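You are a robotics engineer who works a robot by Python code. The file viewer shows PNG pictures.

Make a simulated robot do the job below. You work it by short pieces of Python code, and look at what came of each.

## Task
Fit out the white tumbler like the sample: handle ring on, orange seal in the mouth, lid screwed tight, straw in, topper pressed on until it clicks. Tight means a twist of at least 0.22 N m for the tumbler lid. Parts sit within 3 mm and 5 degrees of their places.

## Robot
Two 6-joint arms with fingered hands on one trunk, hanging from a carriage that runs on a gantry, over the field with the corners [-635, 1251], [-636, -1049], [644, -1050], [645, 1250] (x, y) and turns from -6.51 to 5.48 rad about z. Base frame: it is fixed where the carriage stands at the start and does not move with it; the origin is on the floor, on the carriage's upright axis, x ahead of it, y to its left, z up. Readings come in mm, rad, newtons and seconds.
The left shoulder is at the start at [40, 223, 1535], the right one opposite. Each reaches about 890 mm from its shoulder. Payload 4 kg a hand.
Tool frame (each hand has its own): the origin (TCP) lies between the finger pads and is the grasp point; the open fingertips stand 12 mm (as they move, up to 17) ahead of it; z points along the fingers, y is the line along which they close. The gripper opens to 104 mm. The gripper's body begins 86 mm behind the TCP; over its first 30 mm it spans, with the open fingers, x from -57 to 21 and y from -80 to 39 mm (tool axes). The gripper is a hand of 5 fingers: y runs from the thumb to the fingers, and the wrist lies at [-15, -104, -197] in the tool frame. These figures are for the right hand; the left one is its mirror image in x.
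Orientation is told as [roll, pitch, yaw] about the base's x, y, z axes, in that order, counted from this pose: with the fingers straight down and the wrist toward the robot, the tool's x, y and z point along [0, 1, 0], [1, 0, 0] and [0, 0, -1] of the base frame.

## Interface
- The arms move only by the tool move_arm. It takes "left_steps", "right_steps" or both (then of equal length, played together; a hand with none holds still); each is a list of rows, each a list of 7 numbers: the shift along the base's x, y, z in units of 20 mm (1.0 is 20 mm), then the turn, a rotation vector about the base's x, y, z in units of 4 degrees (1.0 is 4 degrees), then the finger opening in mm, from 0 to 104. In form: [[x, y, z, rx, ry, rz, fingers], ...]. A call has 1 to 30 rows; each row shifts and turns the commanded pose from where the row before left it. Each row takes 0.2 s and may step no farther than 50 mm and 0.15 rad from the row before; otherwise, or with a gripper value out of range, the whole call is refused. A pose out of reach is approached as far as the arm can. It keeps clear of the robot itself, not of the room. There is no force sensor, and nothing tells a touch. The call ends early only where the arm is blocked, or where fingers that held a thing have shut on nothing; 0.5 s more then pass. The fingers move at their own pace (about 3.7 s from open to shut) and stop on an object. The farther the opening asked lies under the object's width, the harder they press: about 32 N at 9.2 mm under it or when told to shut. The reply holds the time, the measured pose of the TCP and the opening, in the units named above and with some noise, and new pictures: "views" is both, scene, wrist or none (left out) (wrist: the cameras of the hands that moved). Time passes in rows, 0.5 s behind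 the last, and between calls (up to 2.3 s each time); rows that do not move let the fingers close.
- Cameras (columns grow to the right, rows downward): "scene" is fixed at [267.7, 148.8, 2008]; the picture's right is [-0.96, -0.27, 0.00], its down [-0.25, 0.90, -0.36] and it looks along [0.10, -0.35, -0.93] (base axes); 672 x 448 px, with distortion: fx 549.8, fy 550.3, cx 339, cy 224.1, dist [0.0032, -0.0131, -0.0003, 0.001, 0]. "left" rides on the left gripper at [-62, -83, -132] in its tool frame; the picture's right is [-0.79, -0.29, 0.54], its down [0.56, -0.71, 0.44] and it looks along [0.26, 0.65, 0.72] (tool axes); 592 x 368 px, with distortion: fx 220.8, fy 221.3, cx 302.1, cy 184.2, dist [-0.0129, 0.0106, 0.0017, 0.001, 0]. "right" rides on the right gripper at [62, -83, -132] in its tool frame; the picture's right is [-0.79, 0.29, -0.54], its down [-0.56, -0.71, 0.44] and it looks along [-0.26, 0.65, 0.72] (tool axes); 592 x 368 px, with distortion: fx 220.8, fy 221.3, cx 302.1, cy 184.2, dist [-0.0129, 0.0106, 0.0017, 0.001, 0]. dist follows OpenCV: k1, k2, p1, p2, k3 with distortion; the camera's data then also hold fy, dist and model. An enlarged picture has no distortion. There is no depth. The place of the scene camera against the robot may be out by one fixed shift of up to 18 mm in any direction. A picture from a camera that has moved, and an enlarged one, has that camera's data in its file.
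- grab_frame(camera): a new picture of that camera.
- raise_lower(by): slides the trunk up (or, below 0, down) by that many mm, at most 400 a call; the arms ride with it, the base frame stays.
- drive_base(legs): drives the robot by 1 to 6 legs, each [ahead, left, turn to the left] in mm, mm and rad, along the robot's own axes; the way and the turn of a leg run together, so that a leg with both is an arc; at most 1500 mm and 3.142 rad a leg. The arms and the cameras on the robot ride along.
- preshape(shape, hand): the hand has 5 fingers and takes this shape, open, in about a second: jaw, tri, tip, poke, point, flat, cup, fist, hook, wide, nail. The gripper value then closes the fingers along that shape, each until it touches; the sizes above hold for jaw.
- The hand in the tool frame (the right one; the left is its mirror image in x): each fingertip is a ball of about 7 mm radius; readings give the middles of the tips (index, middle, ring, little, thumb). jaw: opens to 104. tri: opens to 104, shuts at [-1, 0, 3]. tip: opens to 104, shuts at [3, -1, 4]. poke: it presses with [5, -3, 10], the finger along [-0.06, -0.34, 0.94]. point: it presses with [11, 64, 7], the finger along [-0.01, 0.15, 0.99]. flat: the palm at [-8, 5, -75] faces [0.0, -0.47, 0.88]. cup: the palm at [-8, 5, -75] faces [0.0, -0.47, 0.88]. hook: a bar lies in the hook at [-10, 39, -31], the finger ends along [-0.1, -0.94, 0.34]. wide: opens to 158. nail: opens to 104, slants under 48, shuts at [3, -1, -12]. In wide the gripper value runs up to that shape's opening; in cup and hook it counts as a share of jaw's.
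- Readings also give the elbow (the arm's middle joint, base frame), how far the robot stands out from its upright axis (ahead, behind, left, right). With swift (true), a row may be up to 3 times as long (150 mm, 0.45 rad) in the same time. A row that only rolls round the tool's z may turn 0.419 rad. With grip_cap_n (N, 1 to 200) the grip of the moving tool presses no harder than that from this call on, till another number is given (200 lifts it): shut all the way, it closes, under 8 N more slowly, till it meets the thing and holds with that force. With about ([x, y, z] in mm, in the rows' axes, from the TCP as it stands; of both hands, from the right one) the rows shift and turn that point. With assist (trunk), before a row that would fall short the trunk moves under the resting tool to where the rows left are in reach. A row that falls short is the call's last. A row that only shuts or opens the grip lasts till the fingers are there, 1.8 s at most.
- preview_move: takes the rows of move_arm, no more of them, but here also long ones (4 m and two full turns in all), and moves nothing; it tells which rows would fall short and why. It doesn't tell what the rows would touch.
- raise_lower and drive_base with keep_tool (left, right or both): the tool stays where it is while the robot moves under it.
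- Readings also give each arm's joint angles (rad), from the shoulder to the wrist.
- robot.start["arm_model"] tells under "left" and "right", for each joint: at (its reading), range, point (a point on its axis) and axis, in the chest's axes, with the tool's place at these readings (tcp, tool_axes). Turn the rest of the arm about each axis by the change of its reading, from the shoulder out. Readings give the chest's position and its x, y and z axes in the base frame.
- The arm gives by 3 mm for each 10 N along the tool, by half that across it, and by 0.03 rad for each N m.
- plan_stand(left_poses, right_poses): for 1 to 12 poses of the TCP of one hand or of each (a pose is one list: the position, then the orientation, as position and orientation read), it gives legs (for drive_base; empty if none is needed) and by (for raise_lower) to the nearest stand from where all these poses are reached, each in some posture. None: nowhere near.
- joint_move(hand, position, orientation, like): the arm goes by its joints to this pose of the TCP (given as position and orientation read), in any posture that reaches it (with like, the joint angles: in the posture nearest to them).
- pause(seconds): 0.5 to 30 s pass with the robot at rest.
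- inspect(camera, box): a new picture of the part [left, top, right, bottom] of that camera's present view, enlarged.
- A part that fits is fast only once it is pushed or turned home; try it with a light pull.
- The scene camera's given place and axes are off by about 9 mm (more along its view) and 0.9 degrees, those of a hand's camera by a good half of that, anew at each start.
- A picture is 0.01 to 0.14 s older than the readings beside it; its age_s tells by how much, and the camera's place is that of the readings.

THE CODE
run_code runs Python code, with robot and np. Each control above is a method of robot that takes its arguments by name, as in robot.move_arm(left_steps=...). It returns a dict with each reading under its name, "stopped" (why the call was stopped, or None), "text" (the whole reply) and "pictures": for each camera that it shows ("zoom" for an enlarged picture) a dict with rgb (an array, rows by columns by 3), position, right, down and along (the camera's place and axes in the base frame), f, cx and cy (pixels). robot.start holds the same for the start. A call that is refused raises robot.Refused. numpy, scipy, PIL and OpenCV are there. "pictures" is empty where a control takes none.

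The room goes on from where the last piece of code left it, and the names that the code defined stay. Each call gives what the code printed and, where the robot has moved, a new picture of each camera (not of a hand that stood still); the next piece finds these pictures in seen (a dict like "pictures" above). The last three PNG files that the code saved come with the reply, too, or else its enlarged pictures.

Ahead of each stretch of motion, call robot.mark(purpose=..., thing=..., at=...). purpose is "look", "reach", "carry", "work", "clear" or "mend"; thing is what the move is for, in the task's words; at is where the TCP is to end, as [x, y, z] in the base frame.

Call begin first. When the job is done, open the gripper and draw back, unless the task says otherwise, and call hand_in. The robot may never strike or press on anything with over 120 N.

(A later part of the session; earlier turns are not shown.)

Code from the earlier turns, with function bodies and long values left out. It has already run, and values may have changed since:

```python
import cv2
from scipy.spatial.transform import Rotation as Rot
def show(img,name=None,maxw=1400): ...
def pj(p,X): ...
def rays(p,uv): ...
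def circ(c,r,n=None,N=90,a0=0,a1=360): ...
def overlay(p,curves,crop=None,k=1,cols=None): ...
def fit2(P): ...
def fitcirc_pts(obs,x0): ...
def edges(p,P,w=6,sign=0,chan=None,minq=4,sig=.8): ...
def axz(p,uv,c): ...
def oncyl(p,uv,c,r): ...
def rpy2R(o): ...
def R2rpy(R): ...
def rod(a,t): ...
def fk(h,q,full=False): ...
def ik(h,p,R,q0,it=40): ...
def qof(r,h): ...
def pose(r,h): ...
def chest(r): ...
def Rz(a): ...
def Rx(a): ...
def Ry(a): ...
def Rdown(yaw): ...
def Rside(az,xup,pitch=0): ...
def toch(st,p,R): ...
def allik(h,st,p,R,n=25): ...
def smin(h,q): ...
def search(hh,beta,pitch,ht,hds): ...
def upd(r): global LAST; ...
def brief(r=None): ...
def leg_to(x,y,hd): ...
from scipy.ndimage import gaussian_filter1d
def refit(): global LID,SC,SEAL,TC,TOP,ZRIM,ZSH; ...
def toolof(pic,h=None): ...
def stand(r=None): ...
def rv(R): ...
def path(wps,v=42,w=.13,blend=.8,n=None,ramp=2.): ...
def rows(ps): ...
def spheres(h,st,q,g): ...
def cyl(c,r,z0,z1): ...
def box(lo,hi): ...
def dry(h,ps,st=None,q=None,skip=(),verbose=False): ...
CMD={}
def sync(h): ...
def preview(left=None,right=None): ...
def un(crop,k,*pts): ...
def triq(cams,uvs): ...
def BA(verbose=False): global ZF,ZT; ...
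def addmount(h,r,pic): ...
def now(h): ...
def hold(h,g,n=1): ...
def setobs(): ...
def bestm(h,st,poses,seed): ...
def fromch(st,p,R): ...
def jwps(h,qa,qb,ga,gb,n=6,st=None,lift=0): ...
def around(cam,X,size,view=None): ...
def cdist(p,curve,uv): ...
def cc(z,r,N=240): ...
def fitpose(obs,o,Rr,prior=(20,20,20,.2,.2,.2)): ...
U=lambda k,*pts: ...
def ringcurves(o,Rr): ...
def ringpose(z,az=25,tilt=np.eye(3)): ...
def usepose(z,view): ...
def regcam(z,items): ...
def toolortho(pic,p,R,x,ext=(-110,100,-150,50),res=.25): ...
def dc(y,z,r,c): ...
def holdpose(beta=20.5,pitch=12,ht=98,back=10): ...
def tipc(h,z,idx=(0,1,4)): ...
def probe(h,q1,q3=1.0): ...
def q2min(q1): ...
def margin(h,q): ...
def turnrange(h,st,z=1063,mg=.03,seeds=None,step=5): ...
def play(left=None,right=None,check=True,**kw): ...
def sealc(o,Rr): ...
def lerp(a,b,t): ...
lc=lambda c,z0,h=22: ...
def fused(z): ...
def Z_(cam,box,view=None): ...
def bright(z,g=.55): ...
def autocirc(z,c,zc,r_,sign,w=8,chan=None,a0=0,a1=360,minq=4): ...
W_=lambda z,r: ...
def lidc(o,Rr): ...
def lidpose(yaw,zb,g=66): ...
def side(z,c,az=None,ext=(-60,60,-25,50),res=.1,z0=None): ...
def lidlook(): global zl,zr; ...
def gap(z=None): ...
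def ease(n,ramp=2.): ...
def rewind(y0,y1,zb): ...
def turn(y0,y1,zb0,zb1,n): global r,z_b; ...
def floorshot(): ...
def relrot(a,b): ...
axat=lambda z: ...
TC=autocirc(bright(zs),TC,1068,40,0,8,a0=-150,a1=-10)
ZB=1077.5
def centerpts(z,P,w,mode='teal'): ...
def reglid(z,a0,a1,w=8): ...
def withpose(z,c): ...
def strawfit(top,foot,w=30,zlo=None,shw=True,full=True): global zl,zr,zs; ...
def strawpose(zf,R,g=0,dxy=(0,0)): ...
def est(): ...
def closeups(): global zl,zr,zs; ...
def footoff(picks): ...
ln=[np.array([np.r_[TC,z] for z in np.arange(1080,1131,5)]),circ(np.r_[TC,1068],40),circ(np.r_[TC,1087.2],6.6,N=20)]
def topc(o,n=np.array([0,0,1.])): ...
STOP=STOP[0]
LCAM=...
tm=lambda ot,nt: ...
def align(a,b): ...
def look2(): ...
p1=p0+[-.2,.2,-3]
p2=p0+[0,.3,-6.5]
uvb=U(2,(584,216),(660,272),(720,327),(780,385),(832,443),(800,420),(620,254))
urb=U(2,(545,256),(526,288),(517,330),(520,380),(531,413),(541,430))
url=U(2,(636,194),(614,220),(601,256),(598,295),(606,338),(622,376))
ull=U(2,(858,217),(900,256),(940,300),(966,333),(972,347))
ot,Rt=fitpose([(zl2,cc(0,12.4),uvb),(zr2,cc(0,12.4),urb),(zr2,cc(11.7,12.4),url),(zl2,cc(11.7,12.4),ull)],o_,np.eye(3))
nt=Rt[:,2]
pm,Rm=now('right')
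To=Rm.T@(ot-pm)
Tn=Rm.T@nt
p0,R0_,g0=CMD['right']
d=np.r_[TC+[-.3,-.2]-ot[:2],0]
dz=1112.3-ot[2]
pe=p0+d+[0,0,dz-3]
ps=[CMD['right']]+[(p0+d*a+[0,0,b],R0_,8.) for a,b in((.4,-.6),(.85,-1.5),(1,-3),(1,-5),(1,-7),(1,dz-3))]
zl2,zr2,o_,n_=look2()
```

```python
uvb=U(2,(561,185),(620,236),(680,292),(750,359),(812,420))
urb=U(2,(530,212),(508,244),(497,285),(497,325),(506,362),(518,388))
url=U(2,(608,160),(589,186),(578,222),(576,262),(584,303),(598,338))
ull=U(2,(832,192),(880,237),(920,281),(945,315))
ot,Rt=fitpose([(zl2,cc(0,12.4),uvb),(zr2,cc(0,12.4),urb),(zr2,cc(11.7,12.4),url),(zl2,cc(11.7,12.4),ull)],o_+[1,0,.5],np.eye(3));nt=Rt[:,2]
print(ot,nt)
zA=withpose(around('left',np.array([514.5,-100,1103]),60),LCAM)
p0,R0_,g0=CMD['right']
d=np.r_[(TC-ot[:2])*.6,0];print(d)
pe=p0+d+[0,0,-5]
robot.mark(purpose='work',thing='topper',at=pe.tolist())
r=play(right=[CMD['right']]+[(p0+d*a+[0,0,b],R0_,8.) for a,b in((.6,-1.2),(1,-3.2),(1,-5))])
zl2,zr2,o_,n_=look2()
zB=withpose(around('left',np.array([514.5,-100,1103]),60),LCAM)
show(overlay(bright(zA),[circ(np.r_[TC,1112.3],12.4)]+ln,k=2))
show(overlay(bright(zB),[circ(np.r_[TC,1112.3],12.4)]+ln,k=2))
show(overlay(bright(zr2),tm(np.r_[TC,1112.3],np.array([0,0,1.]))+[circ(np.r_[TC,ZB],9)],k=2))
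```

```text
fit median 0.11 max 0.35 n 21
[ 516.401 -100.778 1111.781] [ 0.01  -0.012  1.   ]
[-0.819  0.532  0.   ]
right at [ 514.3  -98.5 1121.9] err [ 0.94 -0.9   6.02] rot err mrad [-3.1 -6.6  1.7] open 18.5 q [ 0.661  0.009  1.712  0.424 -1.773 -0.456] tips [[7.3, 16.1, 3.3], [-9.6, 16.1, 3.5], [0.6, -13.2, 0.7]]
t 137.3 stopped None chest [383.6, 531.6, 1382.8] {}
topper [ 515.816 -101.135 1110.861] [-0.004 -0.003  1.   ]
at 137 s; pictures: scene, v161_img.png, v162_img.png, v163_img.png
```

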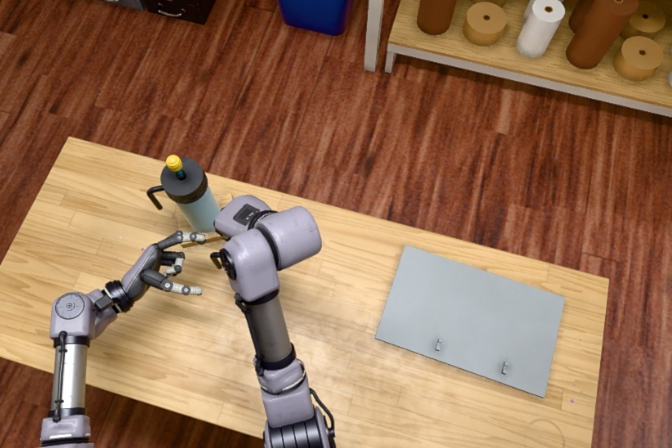

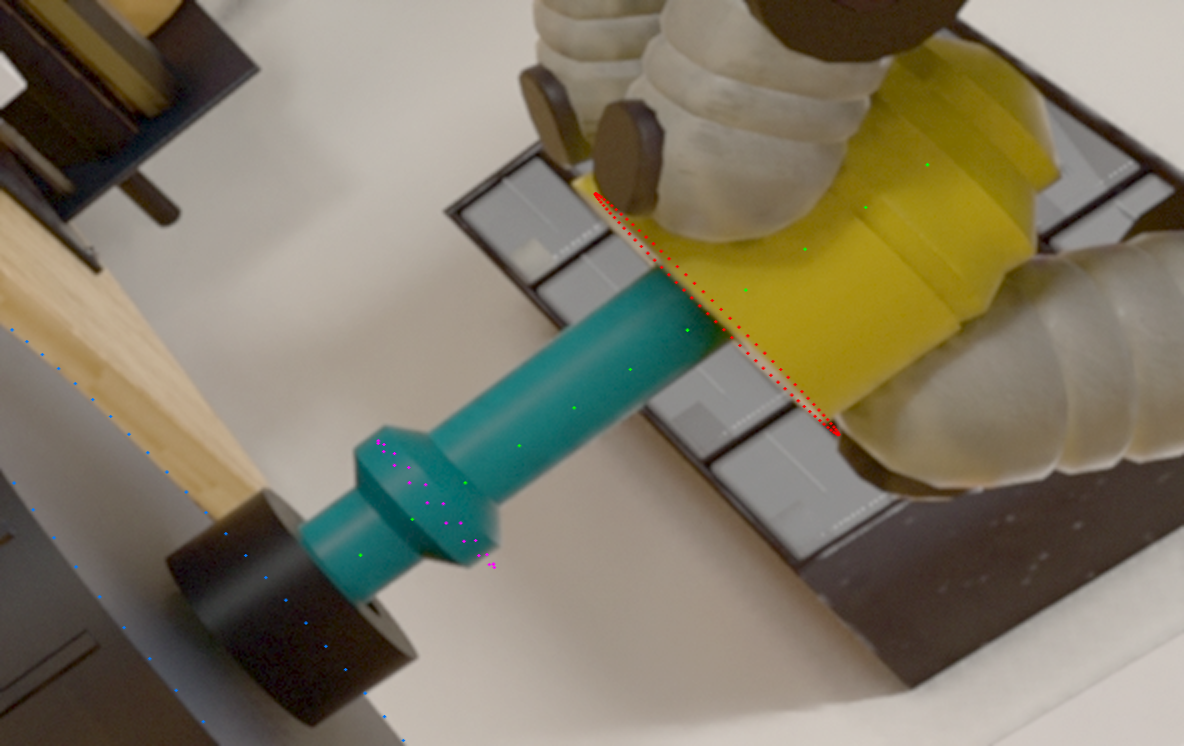

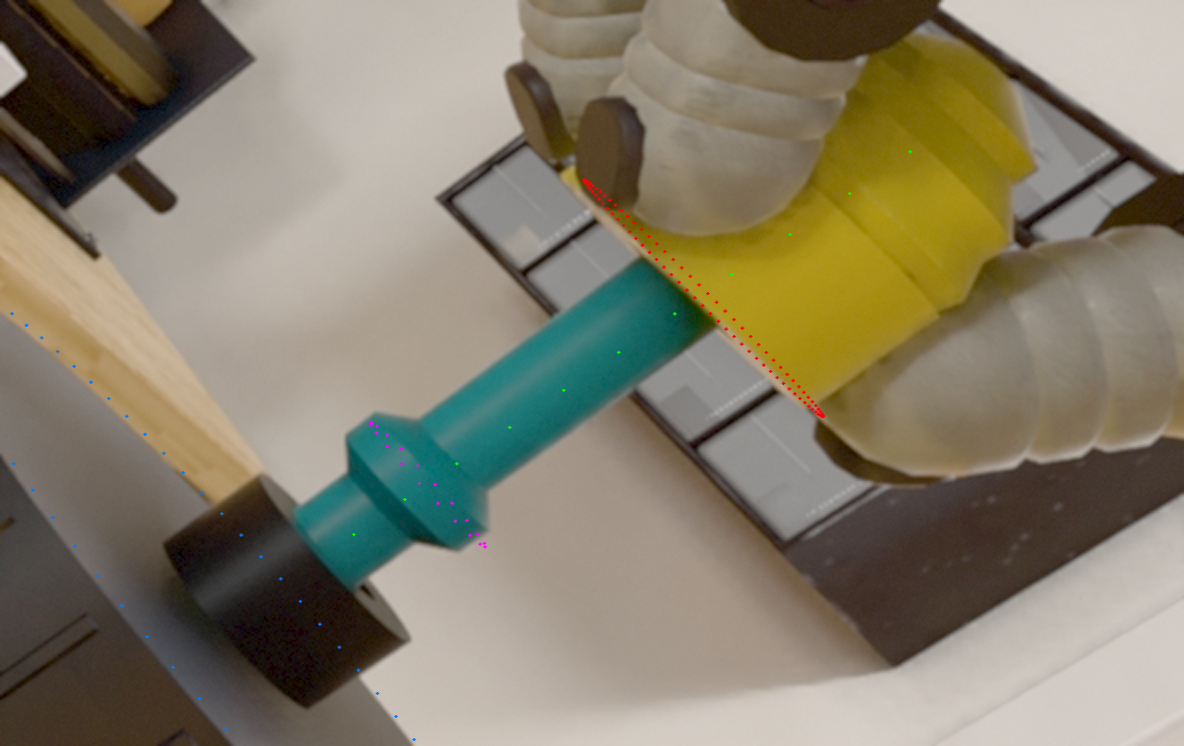

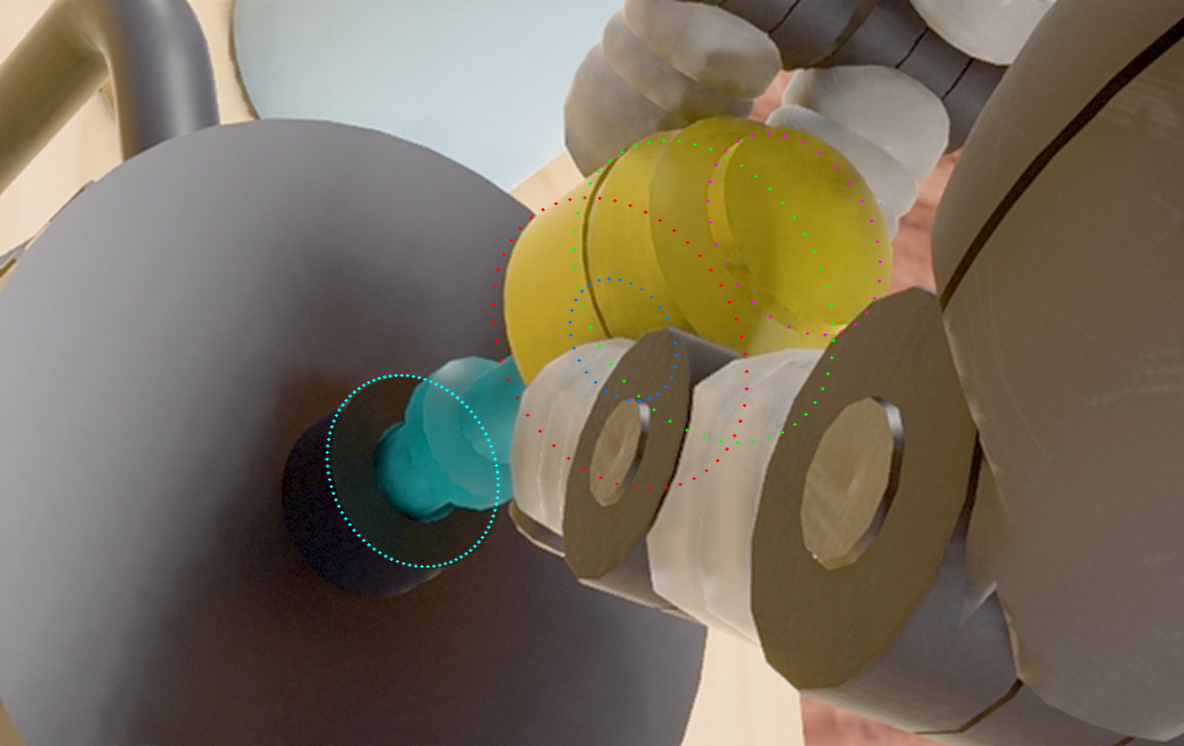

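```python
p0,R0_,g0=CMD['right']
Rg=align(R0_@Tn,np.array([0,0,1.]))@R0_
pe=p0+R0_@To-Rg@To+[-.3,.2,10.5]
print(np.degrees(rv(Rg@R0_.T)))
robot.mark(purpose='work',thing='topper',at=pe.tolist())
r=play(right=path([CMD['right'],(pe,Rg,8.)],n=5))
zl2,zr2,o_,n_=look2()
zB=withpose(around('left',np.array([514.5,-100,1098]),75),LCAM)
show(overlay(bright(zB),[circ(np.r_[TC,o_[2]],12.4)]+ln,k=2))
show(overlay(bright(zr2),tm(np.r_[TC,o_[2]],np.array([0,0,1.]))+[circ(np.r_[TC,ZB],9)],k=2))
```

```text
[-0.356 -0.162 -0.   ]
right at [ 514.   -96.4 1124.6] err [ 0.96  0.97 -1.73] rot err mrad [8.7 1.1 3. ] open 18.0 q [ 0.667  0.007  1.717  0.422 -1.789 -0.449] tips [[7.3, 16.1, 3.3], [-9.6, 16.1, 3.5], [0.6, -13.2, 0.7]]
t 138.5 stopped None chest [384.0, 531.3, 1380.9] {}
topper [ 515.455  -98.923 1113.57 ] [ 0.001 -0.009  1.   ]
at 138 s; pictures: scene, right, v164_img.png, v165_img.png
```

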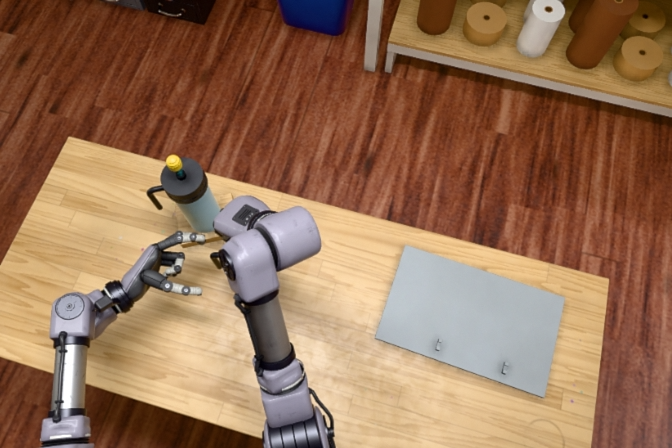

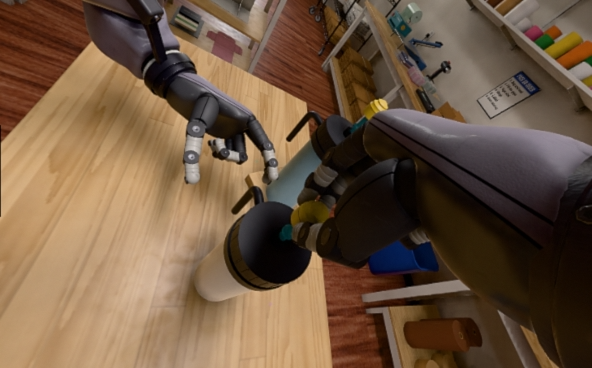

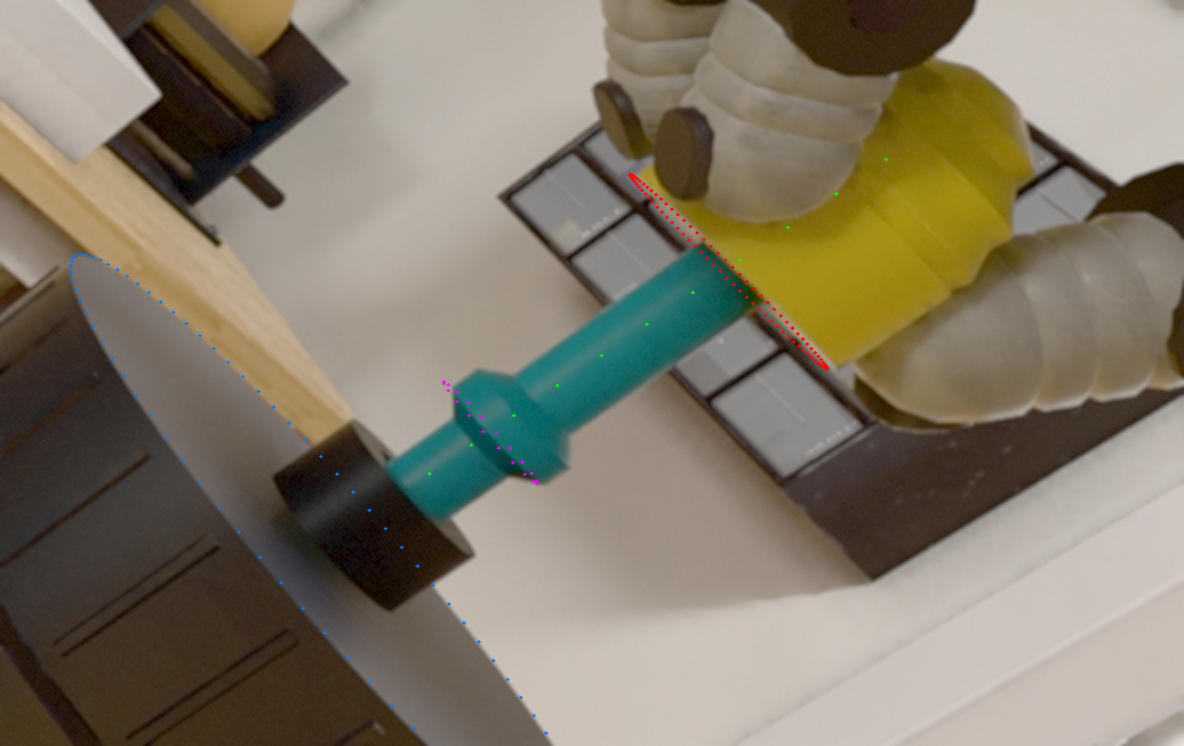

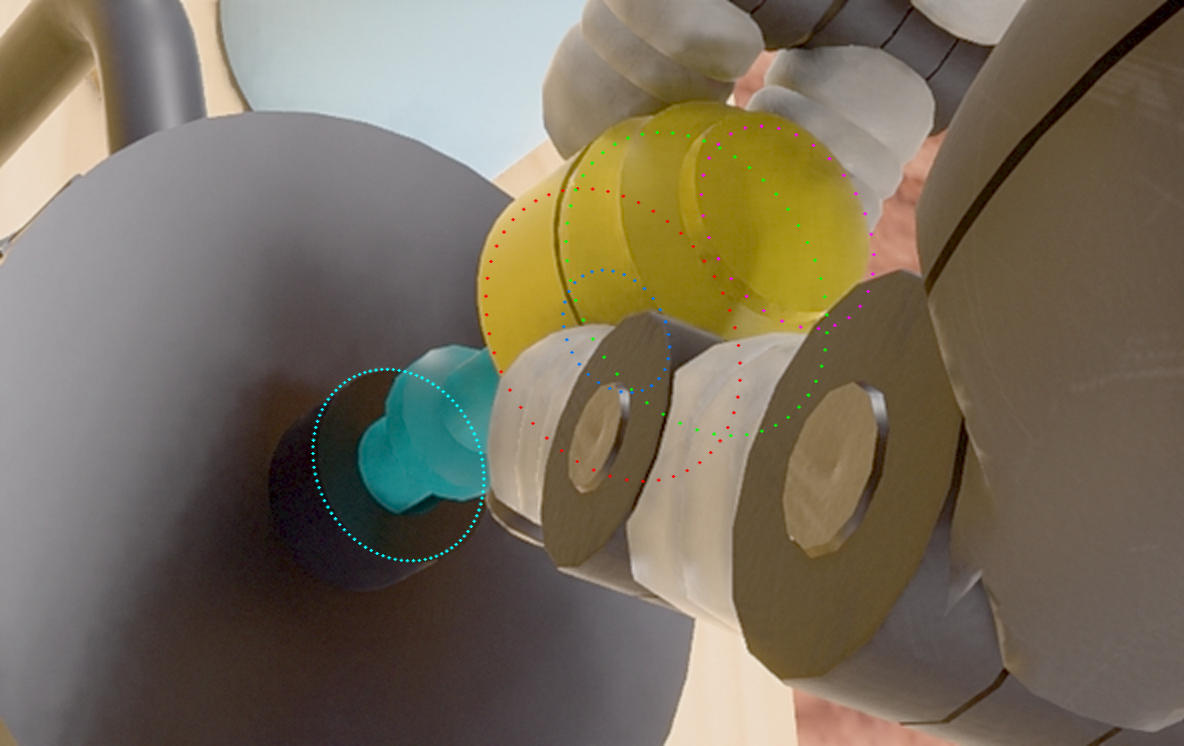

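```python
uvb=U(2,(636,176),(730,268),(832,368))
urb=U(2,(512,200),(490,230),(479,268),(478,305),(486,345),(499,374))
url=U(2,(590,144),(571,170),(559,205),(557,245),(564,285),(580,323))
ull=U(2,(860,187),(900,226),(925,252),(946,278))
ot,Rt=fitpose([(zB,cc(0,12.4),uvb),(zr2,cc(0,12.4),urb),(zr2,cc(11.7,12.4),url),(zB,cc(11.7,12.4),ull)],o_+[.5,0,.3],np.eye(3));nt=Rt[:,2]
print(ot,nt,ot[:2]-TC)
def sm(ot,nt):
    return [circ(ot-nt*k,4,nt,N=24) for k in(5,12,19,30,35)]+[circ(ot-nt*24.6,6.2,nt,N=30)]
show(overlay(bright(zB),tm(ot,nt)+sm(ot,nt),k=2))
show(overlay(bright(zr2),tm(ot,nt)+sm(ot,nt)[3:],k=2))
```

```text
fit median 0.04 max 0.29 n 19
[ 515.566  -98.988 1113.962] [0.01  0.009 1.   ] [0.53  0.903]
at 138 s; pictures: v166_img.png, v167_img.png
```

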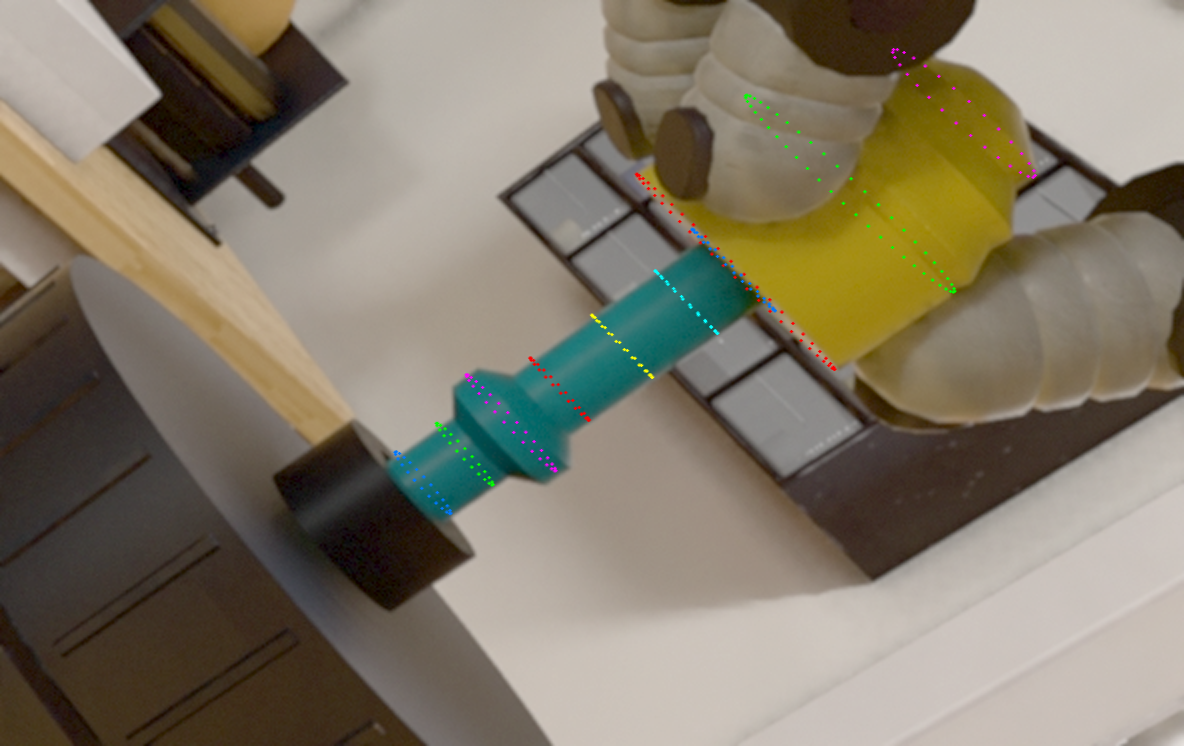

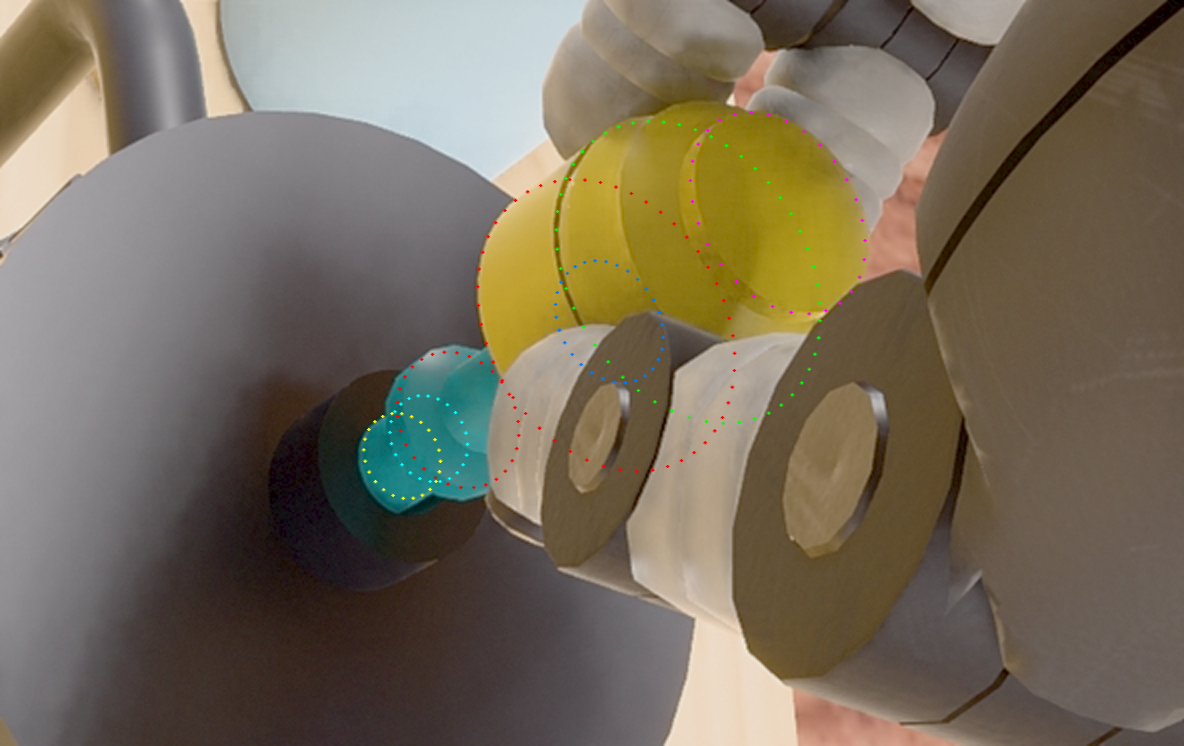

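```python
def lateral(z,uv):
    # signed horizontal offset (mm) of the ray from the tumbler axis, and the height of closest approach
    out=[]
    for u in np.atleast_2d(uv):
        d=rays(z,u)[0];c=z['position'];h=d[:2]/np.linalg.norm(d[:2]);nrm=np.array([-h[1],h[0]])
        t=(TC-c[:2])@h/np.linalg.norm(d[:2]);X=c+t*d
        out.append(((X[:2]-TC)@nrm,X[2]))
    return np.array(out),nrm
def rect(z,z0,z1,w=16,k=12):
    c=z['position'];h=TC-c[:2];h/=np.linalg.norm(h);nrm=np.array([-h[1],h[0]])
    a,b=np.meshgrid(np.arange(-w*k,w*k+1)/k,np.arange(z1*k,z0*k,-1)/k)
    X=np.c_[TC+np.outer(a.ravel(),nrm),b.ravel()];uv=pj(z,X).astype(np.float32)
    img=cv2.remap(np.asarray(bright(z)['rgb']),uv[:,0].reshape(a.shape),uv[:,1].reshape(a.shape),cv2.INTER_CUBIC)
    return img,nrm,a[0],b[:,0]
def centres(z,z0,z1):
    img,nrm,a,b=rect(z,z0,z1);f=img.astype(float)
    teal=(f[...,1]+f[...,2])/2-f[...,0];yel=(f[...,0]+f[...,1])/2-f[...,2]
    for i in range(0,len(b),24):
        s=''
        for nm,m,th in(('teal',teal,45),('yel',yel,80)):
            j=np.where(m[i]>th)[0]
            if len(j)>20: s+=f' {nm} c {(a[j[0]]+a[j[-1]])/2:.2f} w {a[j[-1]]-a[j[0]]:.1f}'
        if s:print(round(b[i],1),s)
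    img[:,len(a)//2]=[255,0,0];print('nrm',nrm)
    return img
i1=centres(zB,1070,1150);i2=centres(zr2,1070,1150)
show(np.hstack([i1,i2]))
```

```text
1140.0  yel c -0.17 w 3.2
1138.0  yel c -0.62 w 10.6
1136.0  yel c -1.67 w 12.7
1134.0  yel c -2.71 w 13.2
1132.0  yel c -4.25 w 14.3
1130.0  yel c -4.79 w 14.1
1128.0  yel c -5.67 w 13.2
1126.0  yel c -6.42 w 13.0
1124.0  yel c -6.54 w 12.4
1122.0  yel c -6.71 w 13.1
1120.0  yel c -6.12 w 13.6
1118.0  yel c -5.62 w 15.4
1116.0  yel c -3.25 w 19.0
1112.0  teal c -0.12 w 6.4
1110.0  teal c -0.38 w 6.8
1108.0  teal c -0.42 w 7.0
1106.0  teal c -0.42 w 7.2
1104.0  teal c -0.46 w 7.1
1102.0  teal c -0.42 w 7.0
1100.0  teal c -0.50 w 7.0
1098.0  teal c -0.50 w 7.0
1096.0  teal c -0.54 w 7.1
1094.0  teal c -0.54 w 7.1
1092.0  teal c -0.50 w 7.2
1090.0  teal c -0.54 w 11.8
1088.0  teal c -0.50 w 11.7
1086.0  teal c -0.38 w 7.1
1084.0  teal c -0.62 w 6.9
1082.0  teal c -0.62 w 6.9
1080.0  teal c -0.67 w 7.0
1078.0  teal c -0.54 w 7.1
nrm [ 0.634 -0.774]
1142.0  yel c 1.00 w 10.5
1140.0  yel c 1.04 w 13.9
1138.0  yel c 1.46 w 15.4
1136.0  yel c 2.33 w 17.8
1134.0  yel c 2.58 w 18.8
1132.0  yel c 2.58 w 19.7
1130.0  yel c 2.96 w 18.8
1128.0  yel c 3.21 w 17.9
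1126.0  yel c 4.54 w 17.8
1124.0  yel c 4.54 w 17.9
1122.0  yel c 5.42 w 16.3
1120.0  yel c 6.12 w 14.2
1118.0  yel c 6.50 w 12.3
1116.0  yel c 6.75 w 12.0
1114.0  yel c 6.79 w 12.2
1112.0  yel c 7.21 w 11.6
1110.0  yel c 7.50 w 10.8
1108.0  yel c 7.62 w 10.2
1106.0  yel c 7.50 w 9.5
1104.0  yel c 7.04 w 8.6
1102.0  yel c 6.42 w 7.3
1100.0  yel c 5.42 w 5.8
1098.0  yel c 3.50 w 2.8
1096.0  teal c 2.92 w 3.0
1094.0  teal c 3.00 w 5.5
1092.0  teal c 1.79 w 5.8
1090.0  teal c 0.79 w 7.4
1088.0  teal c 0.00 w 10.8
1086.0  teal c 0.42 w 12.7
1084.0  teal c 0.42 w 12.5
1082.0  teal c 0.38 w 11.2
1080.0  teal c 0.21 w 9.4
1078.0  teal c 0.21 w 8.4
1076.0  teal c 0.12 w 8.2
1074.0  teal c -0.04 w 7.8
1072.0  teal c -0.25 w 5.8
nrm [0.827 0.562]
at 138 s; pictures: v168_img.png
```

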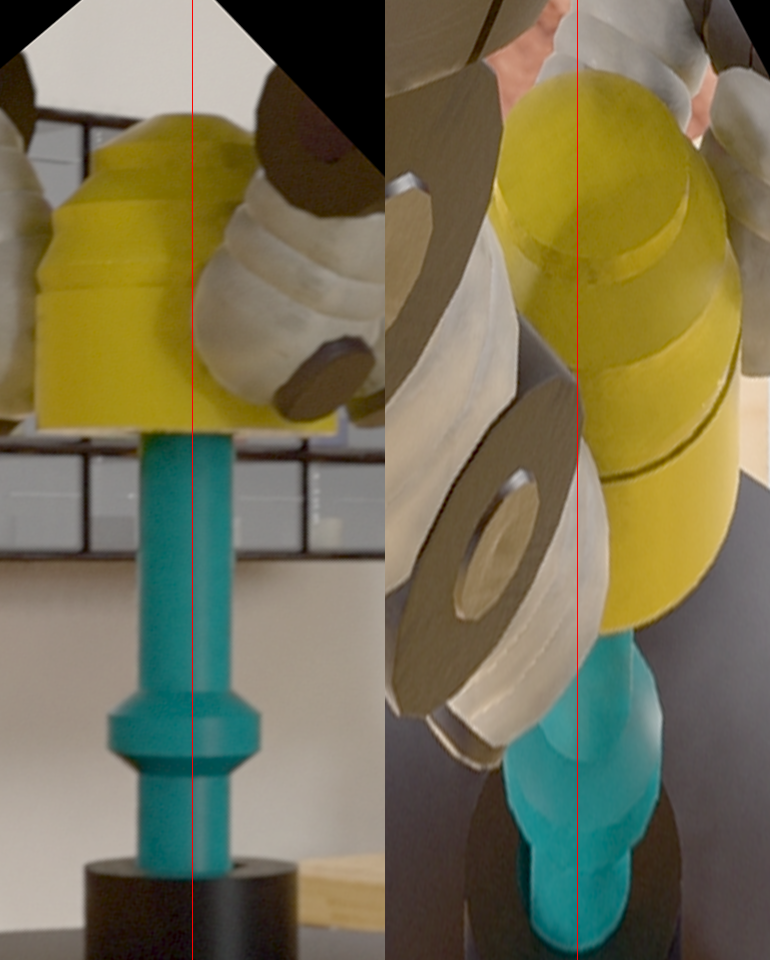

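```python
p0,R0_,g0=CMD['right']
Rg=align(np.array([.016,.005,1]),np.array([0,0,1.]))@R0_
pe=p0+R0_@To-Rg@To+[0,-.5,-2.0]
robot.mark(purpose='carry',thing='straw',at=(pe+[0,0,-2.5]).tolist())
r=play(right=path([CMD['right'],(pe,Rg,8.)],n=2))
zl2,zr2,o_,n_=look2()
zB=withpose(around('left',np.array([514.5,-100,1098]),75),LCAM)
def centres(z,z0,z1):
    img,nrm,a,b=rect(z,z0,z1);f=img.astype(float)
    teal=(f[...,1]+f[...,2])/2-f[...,0];yel=(f[...,0]+f[...,1])/2-f[...,2];s=''
    for i in range(0,len(b),24):
        for nm,m,th in(('t',teal,45),('y',yel,80)):
            j=np.where(m[i]>th)[0]
            if len(j)>20 and (nm=='t' or b[i]>1135): s+=f' | {b[i]:.0f} {nm} {(a[j[0]]+a[j[-1]])/2:.2f} w{a[j[-1]]-a[j[0]]:.1f}'
    img[:,len(a)//2]=[255,0,0];print(s,'nrm',nrm)
    return img
show(np.hstack([centres(zB,1066,1146),centres(zr2,1066,1146)]))
```

```text
right at [ 512.8  -97.6 1122.7] err [-0.03  0.3  -1.61] rot err mrad [6.2 3.7 3. ] open 18.0 q [ 0.661  0.019  1.717  0.445 -1.775 -0.443] tips [[7.3, 16.1, 3.3], [-9.6, 16.1, 3.5], [0.6, -13.2, 0.7]]
t 139.2 stopped None chest [384.0, 531.4, 1381.0] {}
topper [ 514.436 -100.125 1111.697] [-0.012 -0.011  1.   ]
 | 1138 y 0.79 w3.2 | 1136 y -1.67 w9.3 | 1112 t 1.62 w3.8 | 1110 t 0.50 w6.5 | 1108 t 0.33 w6.8 | 1106 t 0.38 w6.9 | 1104 t 0.33 w7.0 | 1102 t 0.33 w7.0 | 1100 t 0.25 w7.0 | 1098 t 0.21 w6.9 | 1096 t 0.21 w6.9 | 1094 t 0.17 w7.0 | 1092 t 0.17 w7.0 | 1090 t 0.25 w8.7 | 1088 t 0.12 w11.8 | 1086 t 0.38 w10.6 | 1084 t 0.12 w6.6 | 1082 t 0.04 w6.9 | 1080 t 0.00 w7.0 | 1078 t 0.12 w6.9 nrm [ 0.634 -0.774]
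 | 1142 y -0.08 w6.7 | 1140 y -0.42 w12.5 | 1138 y -0.21 w14.4 | 1136 y 0.54 w16.6 | 1096 t 2.33 w3.0 | 1094 t 2.29 w5.2 | 1092 t 1.71 w6.6 | 1090 t 0.54 w7.2 | 1088 t -0.21 w10.1 | 1086 t -0.04 w12.9 | 1084 t 0.12 w12.8 | 1082 t 0.08 w12.0 | 1080 t 0.04 w10.4 | 1078 t 0.17 w8.3 | 1076 t 0.17 w8.2 | 1074 t -0.04 w7.6 | 1072 t -0.38 w4.9 nrm [0.813 0.582]
at 139 s; pictures: scene, v169_img.png
```

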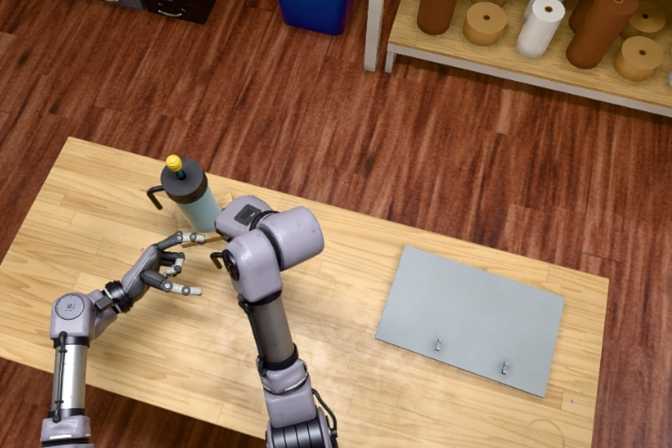

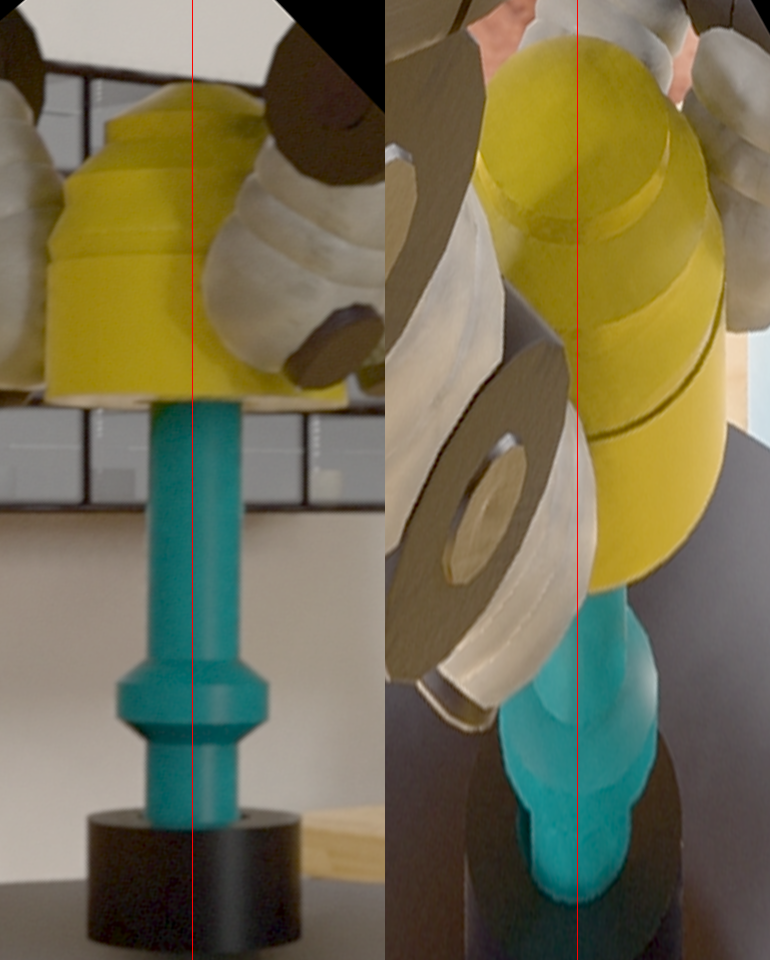

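```python
zW=withpose(around('left',np.r_[TC,990],260),LCAM)
zV=withpose(around('right',np.r_[TC,1040],170),zr2)
ims=[]
for z in(zW,zV):
    img,nrm,a,b=rect(z,800,1150,w=60,k=3);img[:,len(a)//2]=[255,0,0];ims.append(img)
show(np.hstack(ims))
zW2=withpose(around('left',np.r_[TC,890],110),LCAM)
zV2=withpose(around('right',np.r_[TC,890],120),zr2)
ims=[]
for z in(zW2,zV2):
    img,nrm,a,b=rect(z,820,940,w=43,k=8);img[:,len(a)//2]=[255,0,0];ims.append(img)
    for zz in(860,870,880,900,920):
        i=np.argmin(abs(b-zz));f=img[i-12:i+12].astype(float).mean(0);g=np.linalg.norm(gaussian_filter1d(f,2,axis=0,order=1),axis=1)
        L=(a<-26)&(a>-40);Rr=(a>26)&(a<40);l=a[L][g[L].argmax()];r_=a[Rr][g[Rr].argmax()];print(zz,l,r_,(l+r_)/2)
show(np.hstack(ims))
```

```text
860 -37.625 26.125 -5.75
870 -37.625 32.5 -2.5625
880 -26.625 34.0 3.6875
900 -30.0 39.875 4.9375
920 -38.0 28.75 -4.625
860 -39.375 38.625 -0.375
870 -39.375 38.625 -0.375
880 -39.375 38.625 -0.375
900 -39.25 38.625 -0.3125
920 -39.375 36.25 -1.5625
at 139 s; pictures: v170_img.png, v171_img.png
```

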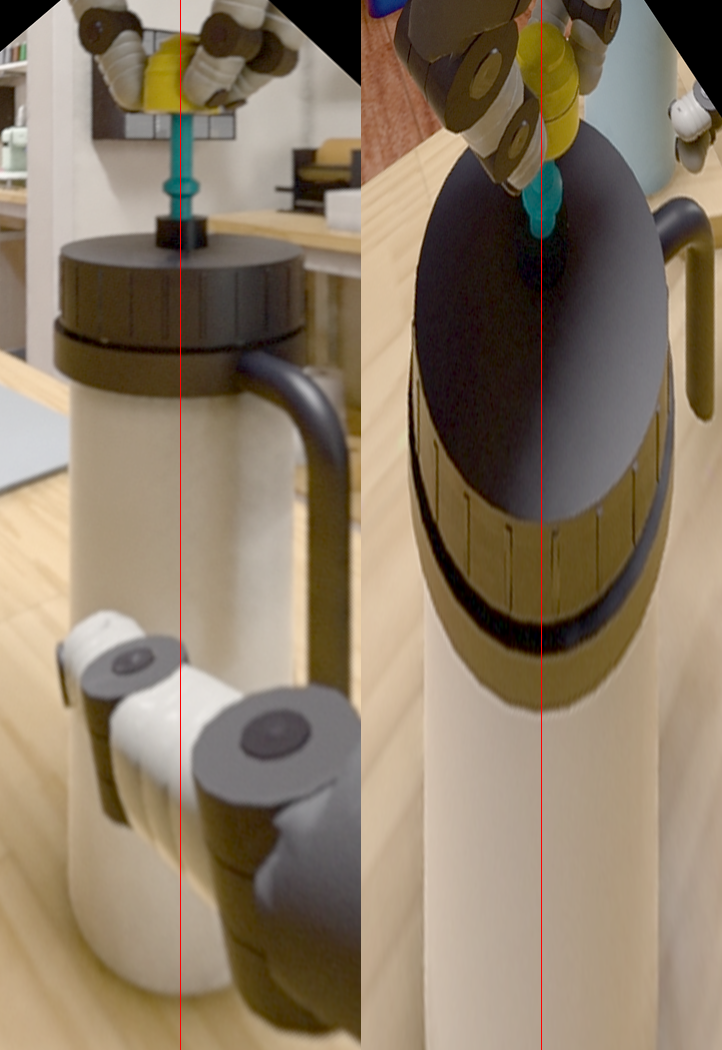

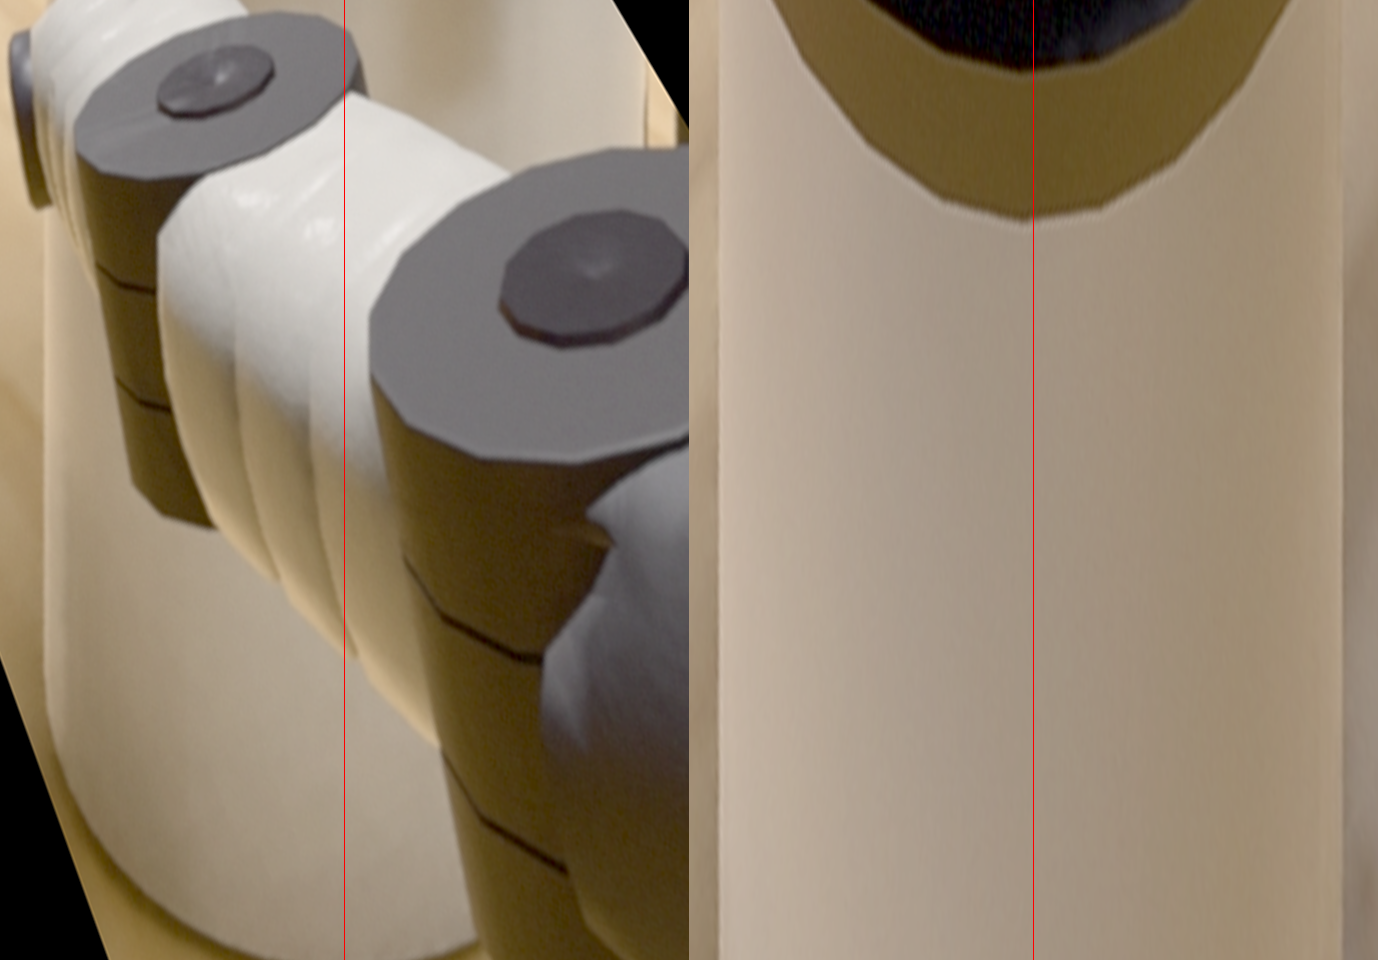

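```python
p0,R0_,g0=CMD['right']
Rg=align(np.array([.001,-.0125,1]),np.array([0,0,1.]))@R0_
p1=p0+R0_@To-Rg@To
pe=p1+[0,0,-2.8]
robot.mark(purpose='carry',thing='straw',at=pe.tolist())
r=play(right=[CMD['right'],(p1,Rg,8.),(p1+[0,0,-.3],Rg,8.),(p1+[0,0,-1.4],Rg,8.),(pe,Rg,8.)])
zl2,zr2,o_,n_=look2()
zB=withpose(around('left',np.array([514.5,-100,1098]),75),LCAM)
show(np.hstack([centres(zB,1066,1146),centres(zr2,1066,1146)]))
```

```text
right at [ 512.8  -97.9 1122.1] err [-0.03 -0.09  0.56] rot err mrad [5.4 0.9 1.6] open 18.0 q [ 0.651  0.017  1.728  0.438 -1.765 -0.45 ] tips [[7.3, 16.1, 3.3], [-9.9, 16.7, 3.0], [0.6, -13.2, 0.7]]
t 140.3 stopped None chest [384.1, 531.1, 1381.1] {}
topper [ 514.46  -100.531 1111.07 ] [-0.016  0.002  1.   ]
 | 1136 y 0.00 w8.7 | 1110 t 0.46 w6.2 | 1108 t 0.25 w6.8 | 1106 t 0.33 w6.8 | 1104 t 0.25 w7.0 | 1102 t 0.25 w7.0 | 1100 t 0.21 w6.9 | 1098 t 0.21 w6.9 | 1096 t 0.25 w6.8 | 1094 t 0.17 w7.0 | 1092 t 0.12 w6.9 | 1090 t 0.29 w7.1 | 1088 t 0.12 w11.8 | 1086 t 0.12 w11.8 | 1084 t 0.29 w6.9 | 1082 t 0.08 w6.8 | 1080 t 0.08 w7.0 | 1078 t 0.17 w7.0 nrm [ 0.634 -0.774]
 | 1140 y -0.58 w11.5 | 1138 y -0.54 w14.2 | 1136 y 0.04 w15.8 | 1096 t 1.88 w3.4 | 1094 t 1.79 w5.6 | 1092 t 1.33 w7.3 | 1090 t 0.21 w8.1 | 1088 t -0.83 w11.0 | 1086 t -0.25 w12.7 | 1084 t -0.17 w12.7 | 1082 t -0.25 w11.8 | 1080 t -0.29 w10.1 | 1078 t -0.25 w9.0 | 1076 t -0.21 w8.6 | 1074 t -0.42 w7.2 | 1072 t -0.33 w4.3 nrm [0.816 0.578]
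at 140 s; pictures: scene, v172_img.png
```

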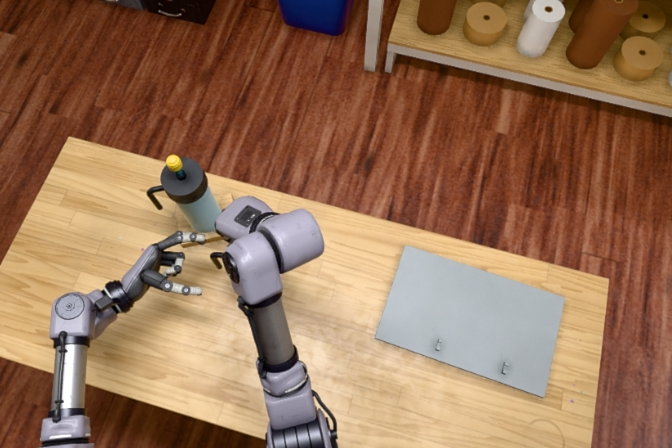

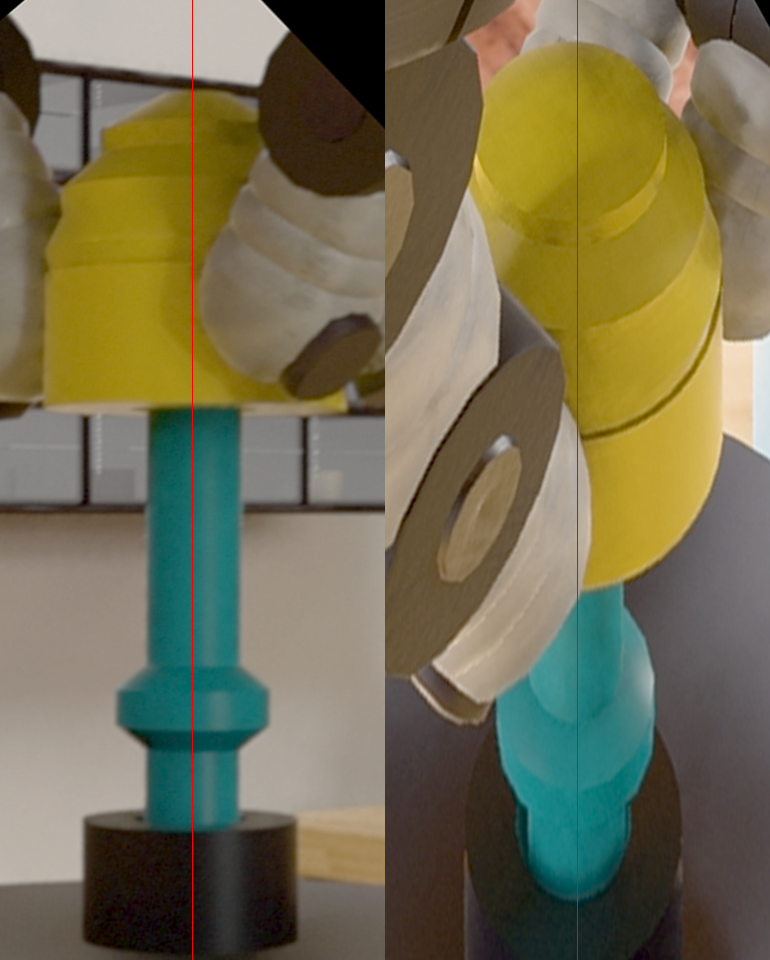

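```python
p0,R0_,g0=CMD['right']
pe=p0+[-110,90,85]
ps=path([(p0,R0_,46.),(p0+[0,0,48],R0_,58.,.6),(pe,Rdown(-35),70.)],v=36)
print(len(ps),np.array([a[0]-p0 for a in ps]).round(0))
print(robot.preview_move(right_steps=rows(ps))['text'])
robot.mark(purpose='clear',thing='topper',at=pe.tolist())
r=play(right=[CMD['right']]+ps)
zB=withpose(around('left',np.array([514.5,-100,1098]),75),LCAM)
zW=withpose(around('left',np.r_[TC,1040],170),LCAM)
show(centres(zB,1066,1146));show(overlay(bright(zW,.7),[],k=2))
zV=around('right',np.r_[(TC+[677,-202])/2,1030],260);show(overlay(bright(zV,.7),[],k=2))
```

```text
10 [[   0.    0.    0.]
 [  -0.    0.    6.]
 [  -1.    0.   21.]
 [  -4.    4.   38.]
 [ -17.   14.   51.]
 [ -37.   30.   60.]
 [ -60.   49.   68.]
 [ -84.   69.   76.]
 [-103.   84.   83.]
 [-110.   90.   85.]]
right hand would fall short: row 6, 7, 8, 9 (row 6: joint 5 at its end (1 is at the shoulder); short by 19.0 mm and 0.035 rad; another posture of the arm reaches the last pose; with assist the robot looks for a place from which the rows are in reach)
right fingertips at the last pose, as now bent (base frame): [[420.0, -11.0, 1203.0], [411.0, -25.0, 1203.0], [384.0, -27.0, 1272.0], [373.0, -39.0, 1276.0], [393.0, 1.0, 1205.0]]
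Traceback (most recent call last):
  File "code110", line 8, in <module>
    r=play(right=[CMD['right']]+ps)
  File "code50", line 9, in play
    if 'every row is in reach' not in t: raise RuntimeError('not run: '+t)
                                         ^^^^^^^^^^^^^^^^^^^^^^^^^^^^^^^^^
RuntimeError: not run: right hand would fall short: row 7, 8, 9, 10 (row 7: joint 5 at its end (1 is at the shoulder); short by 19.0 mm and 0.035 rad; another posture of the arm reaches the last pose; with assist the robot looks for a place from which the rows are in reach)
right fingertips at the last pose, as now bent (base frame): [[420.0, -11.0, 1203.0], [411.0, -25.0, 1203.0], [384.0, -27.0, 1272.0], [373.0, -39.0, 1276.0], [393.0, 1.0, 1205.0]]
at 140 s; pictures: scene
```

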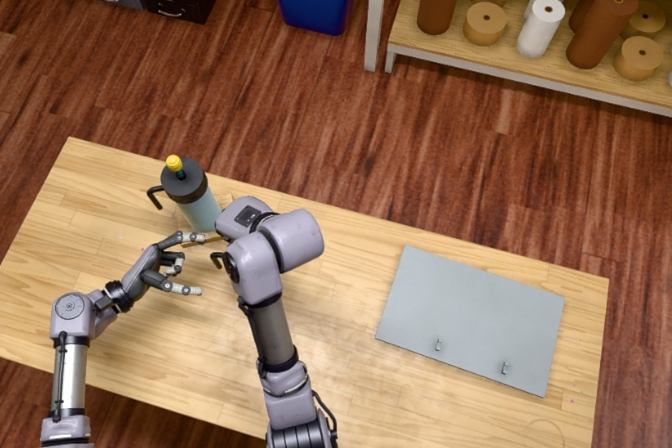

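```python
p0,R0_,g0=CMD['right']
def tilt(az,deg): return Rot.from_rotvec(np.radians(deg)*np.array([np.sin(np.radians(az)),-np.cos(np.radians(az)),0])).as_matrix()
for off,az,tl in(([-140,60,50],-50,22),([-140,60,50],-22,25),([-140,30,45],-60,15)):
    Re=tilt(az,tl)@Rdown(-22);pe=p0+off
    ps=path([(p0,R0_,46.),(p0+[0,0,45],R0_,58.,.6),(pe,Re,70.)],v=36)
    print(off,Re[:,2],robot.preview_move(right_steps=rows(ps))['text'][:200])
print(np.array([a[0]-p0 for a in ps]).round(0))
```

```text
[-140, 60, 50] [ 0.241 -0.287 -0.927] every row is in reach
right fingertips at the last pose, as now bent (base frame): [[391.0, -37.0, 1172.0], [385.0, -53.0, 1176.0], [343.0, -42.0, 1236.0], [333.0, -54.0, 1241.0], [362.0, -32.0, 1166.
[-140, 60, 50] [ 0.392 -0.158 -0.906] every row is in reach
right fingertips at the last pose, as now bent (base frame): [[390.0, -37.0, 1175.0], [385.0, -53.0, 1175.0], [334.0, -51.0, 1229.0], [324.0, -64.0, 1232.0], [363.0, -32.0, 1165.
[-140, 30, 45] [ 0.129 -0.224 -0.966] every row is in reach
right fingertips at the last pose, as now bent (base frame): [[391.0, -67.0, 1166.0], [385.0, -83.0, 1168.0], [351.0, -76.0, 1233.0], [341.0, -88.0, 1239.0], [362.0, -62.0, 1163.
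[[   0.   -0.    0.]
 [  -0.    0.    5.]
 [  -1.    0.   19.]
 [  -7.    1.   34.]
 [ -23.    5.   42.]
 [ -49.   10.   45.]
 [ -78.   17.   45.]
 [-107.   23.   45.]
 [-131.   28.   45.]
 [-140.   30.   45.]]
at 140 s; pictures: scene
```

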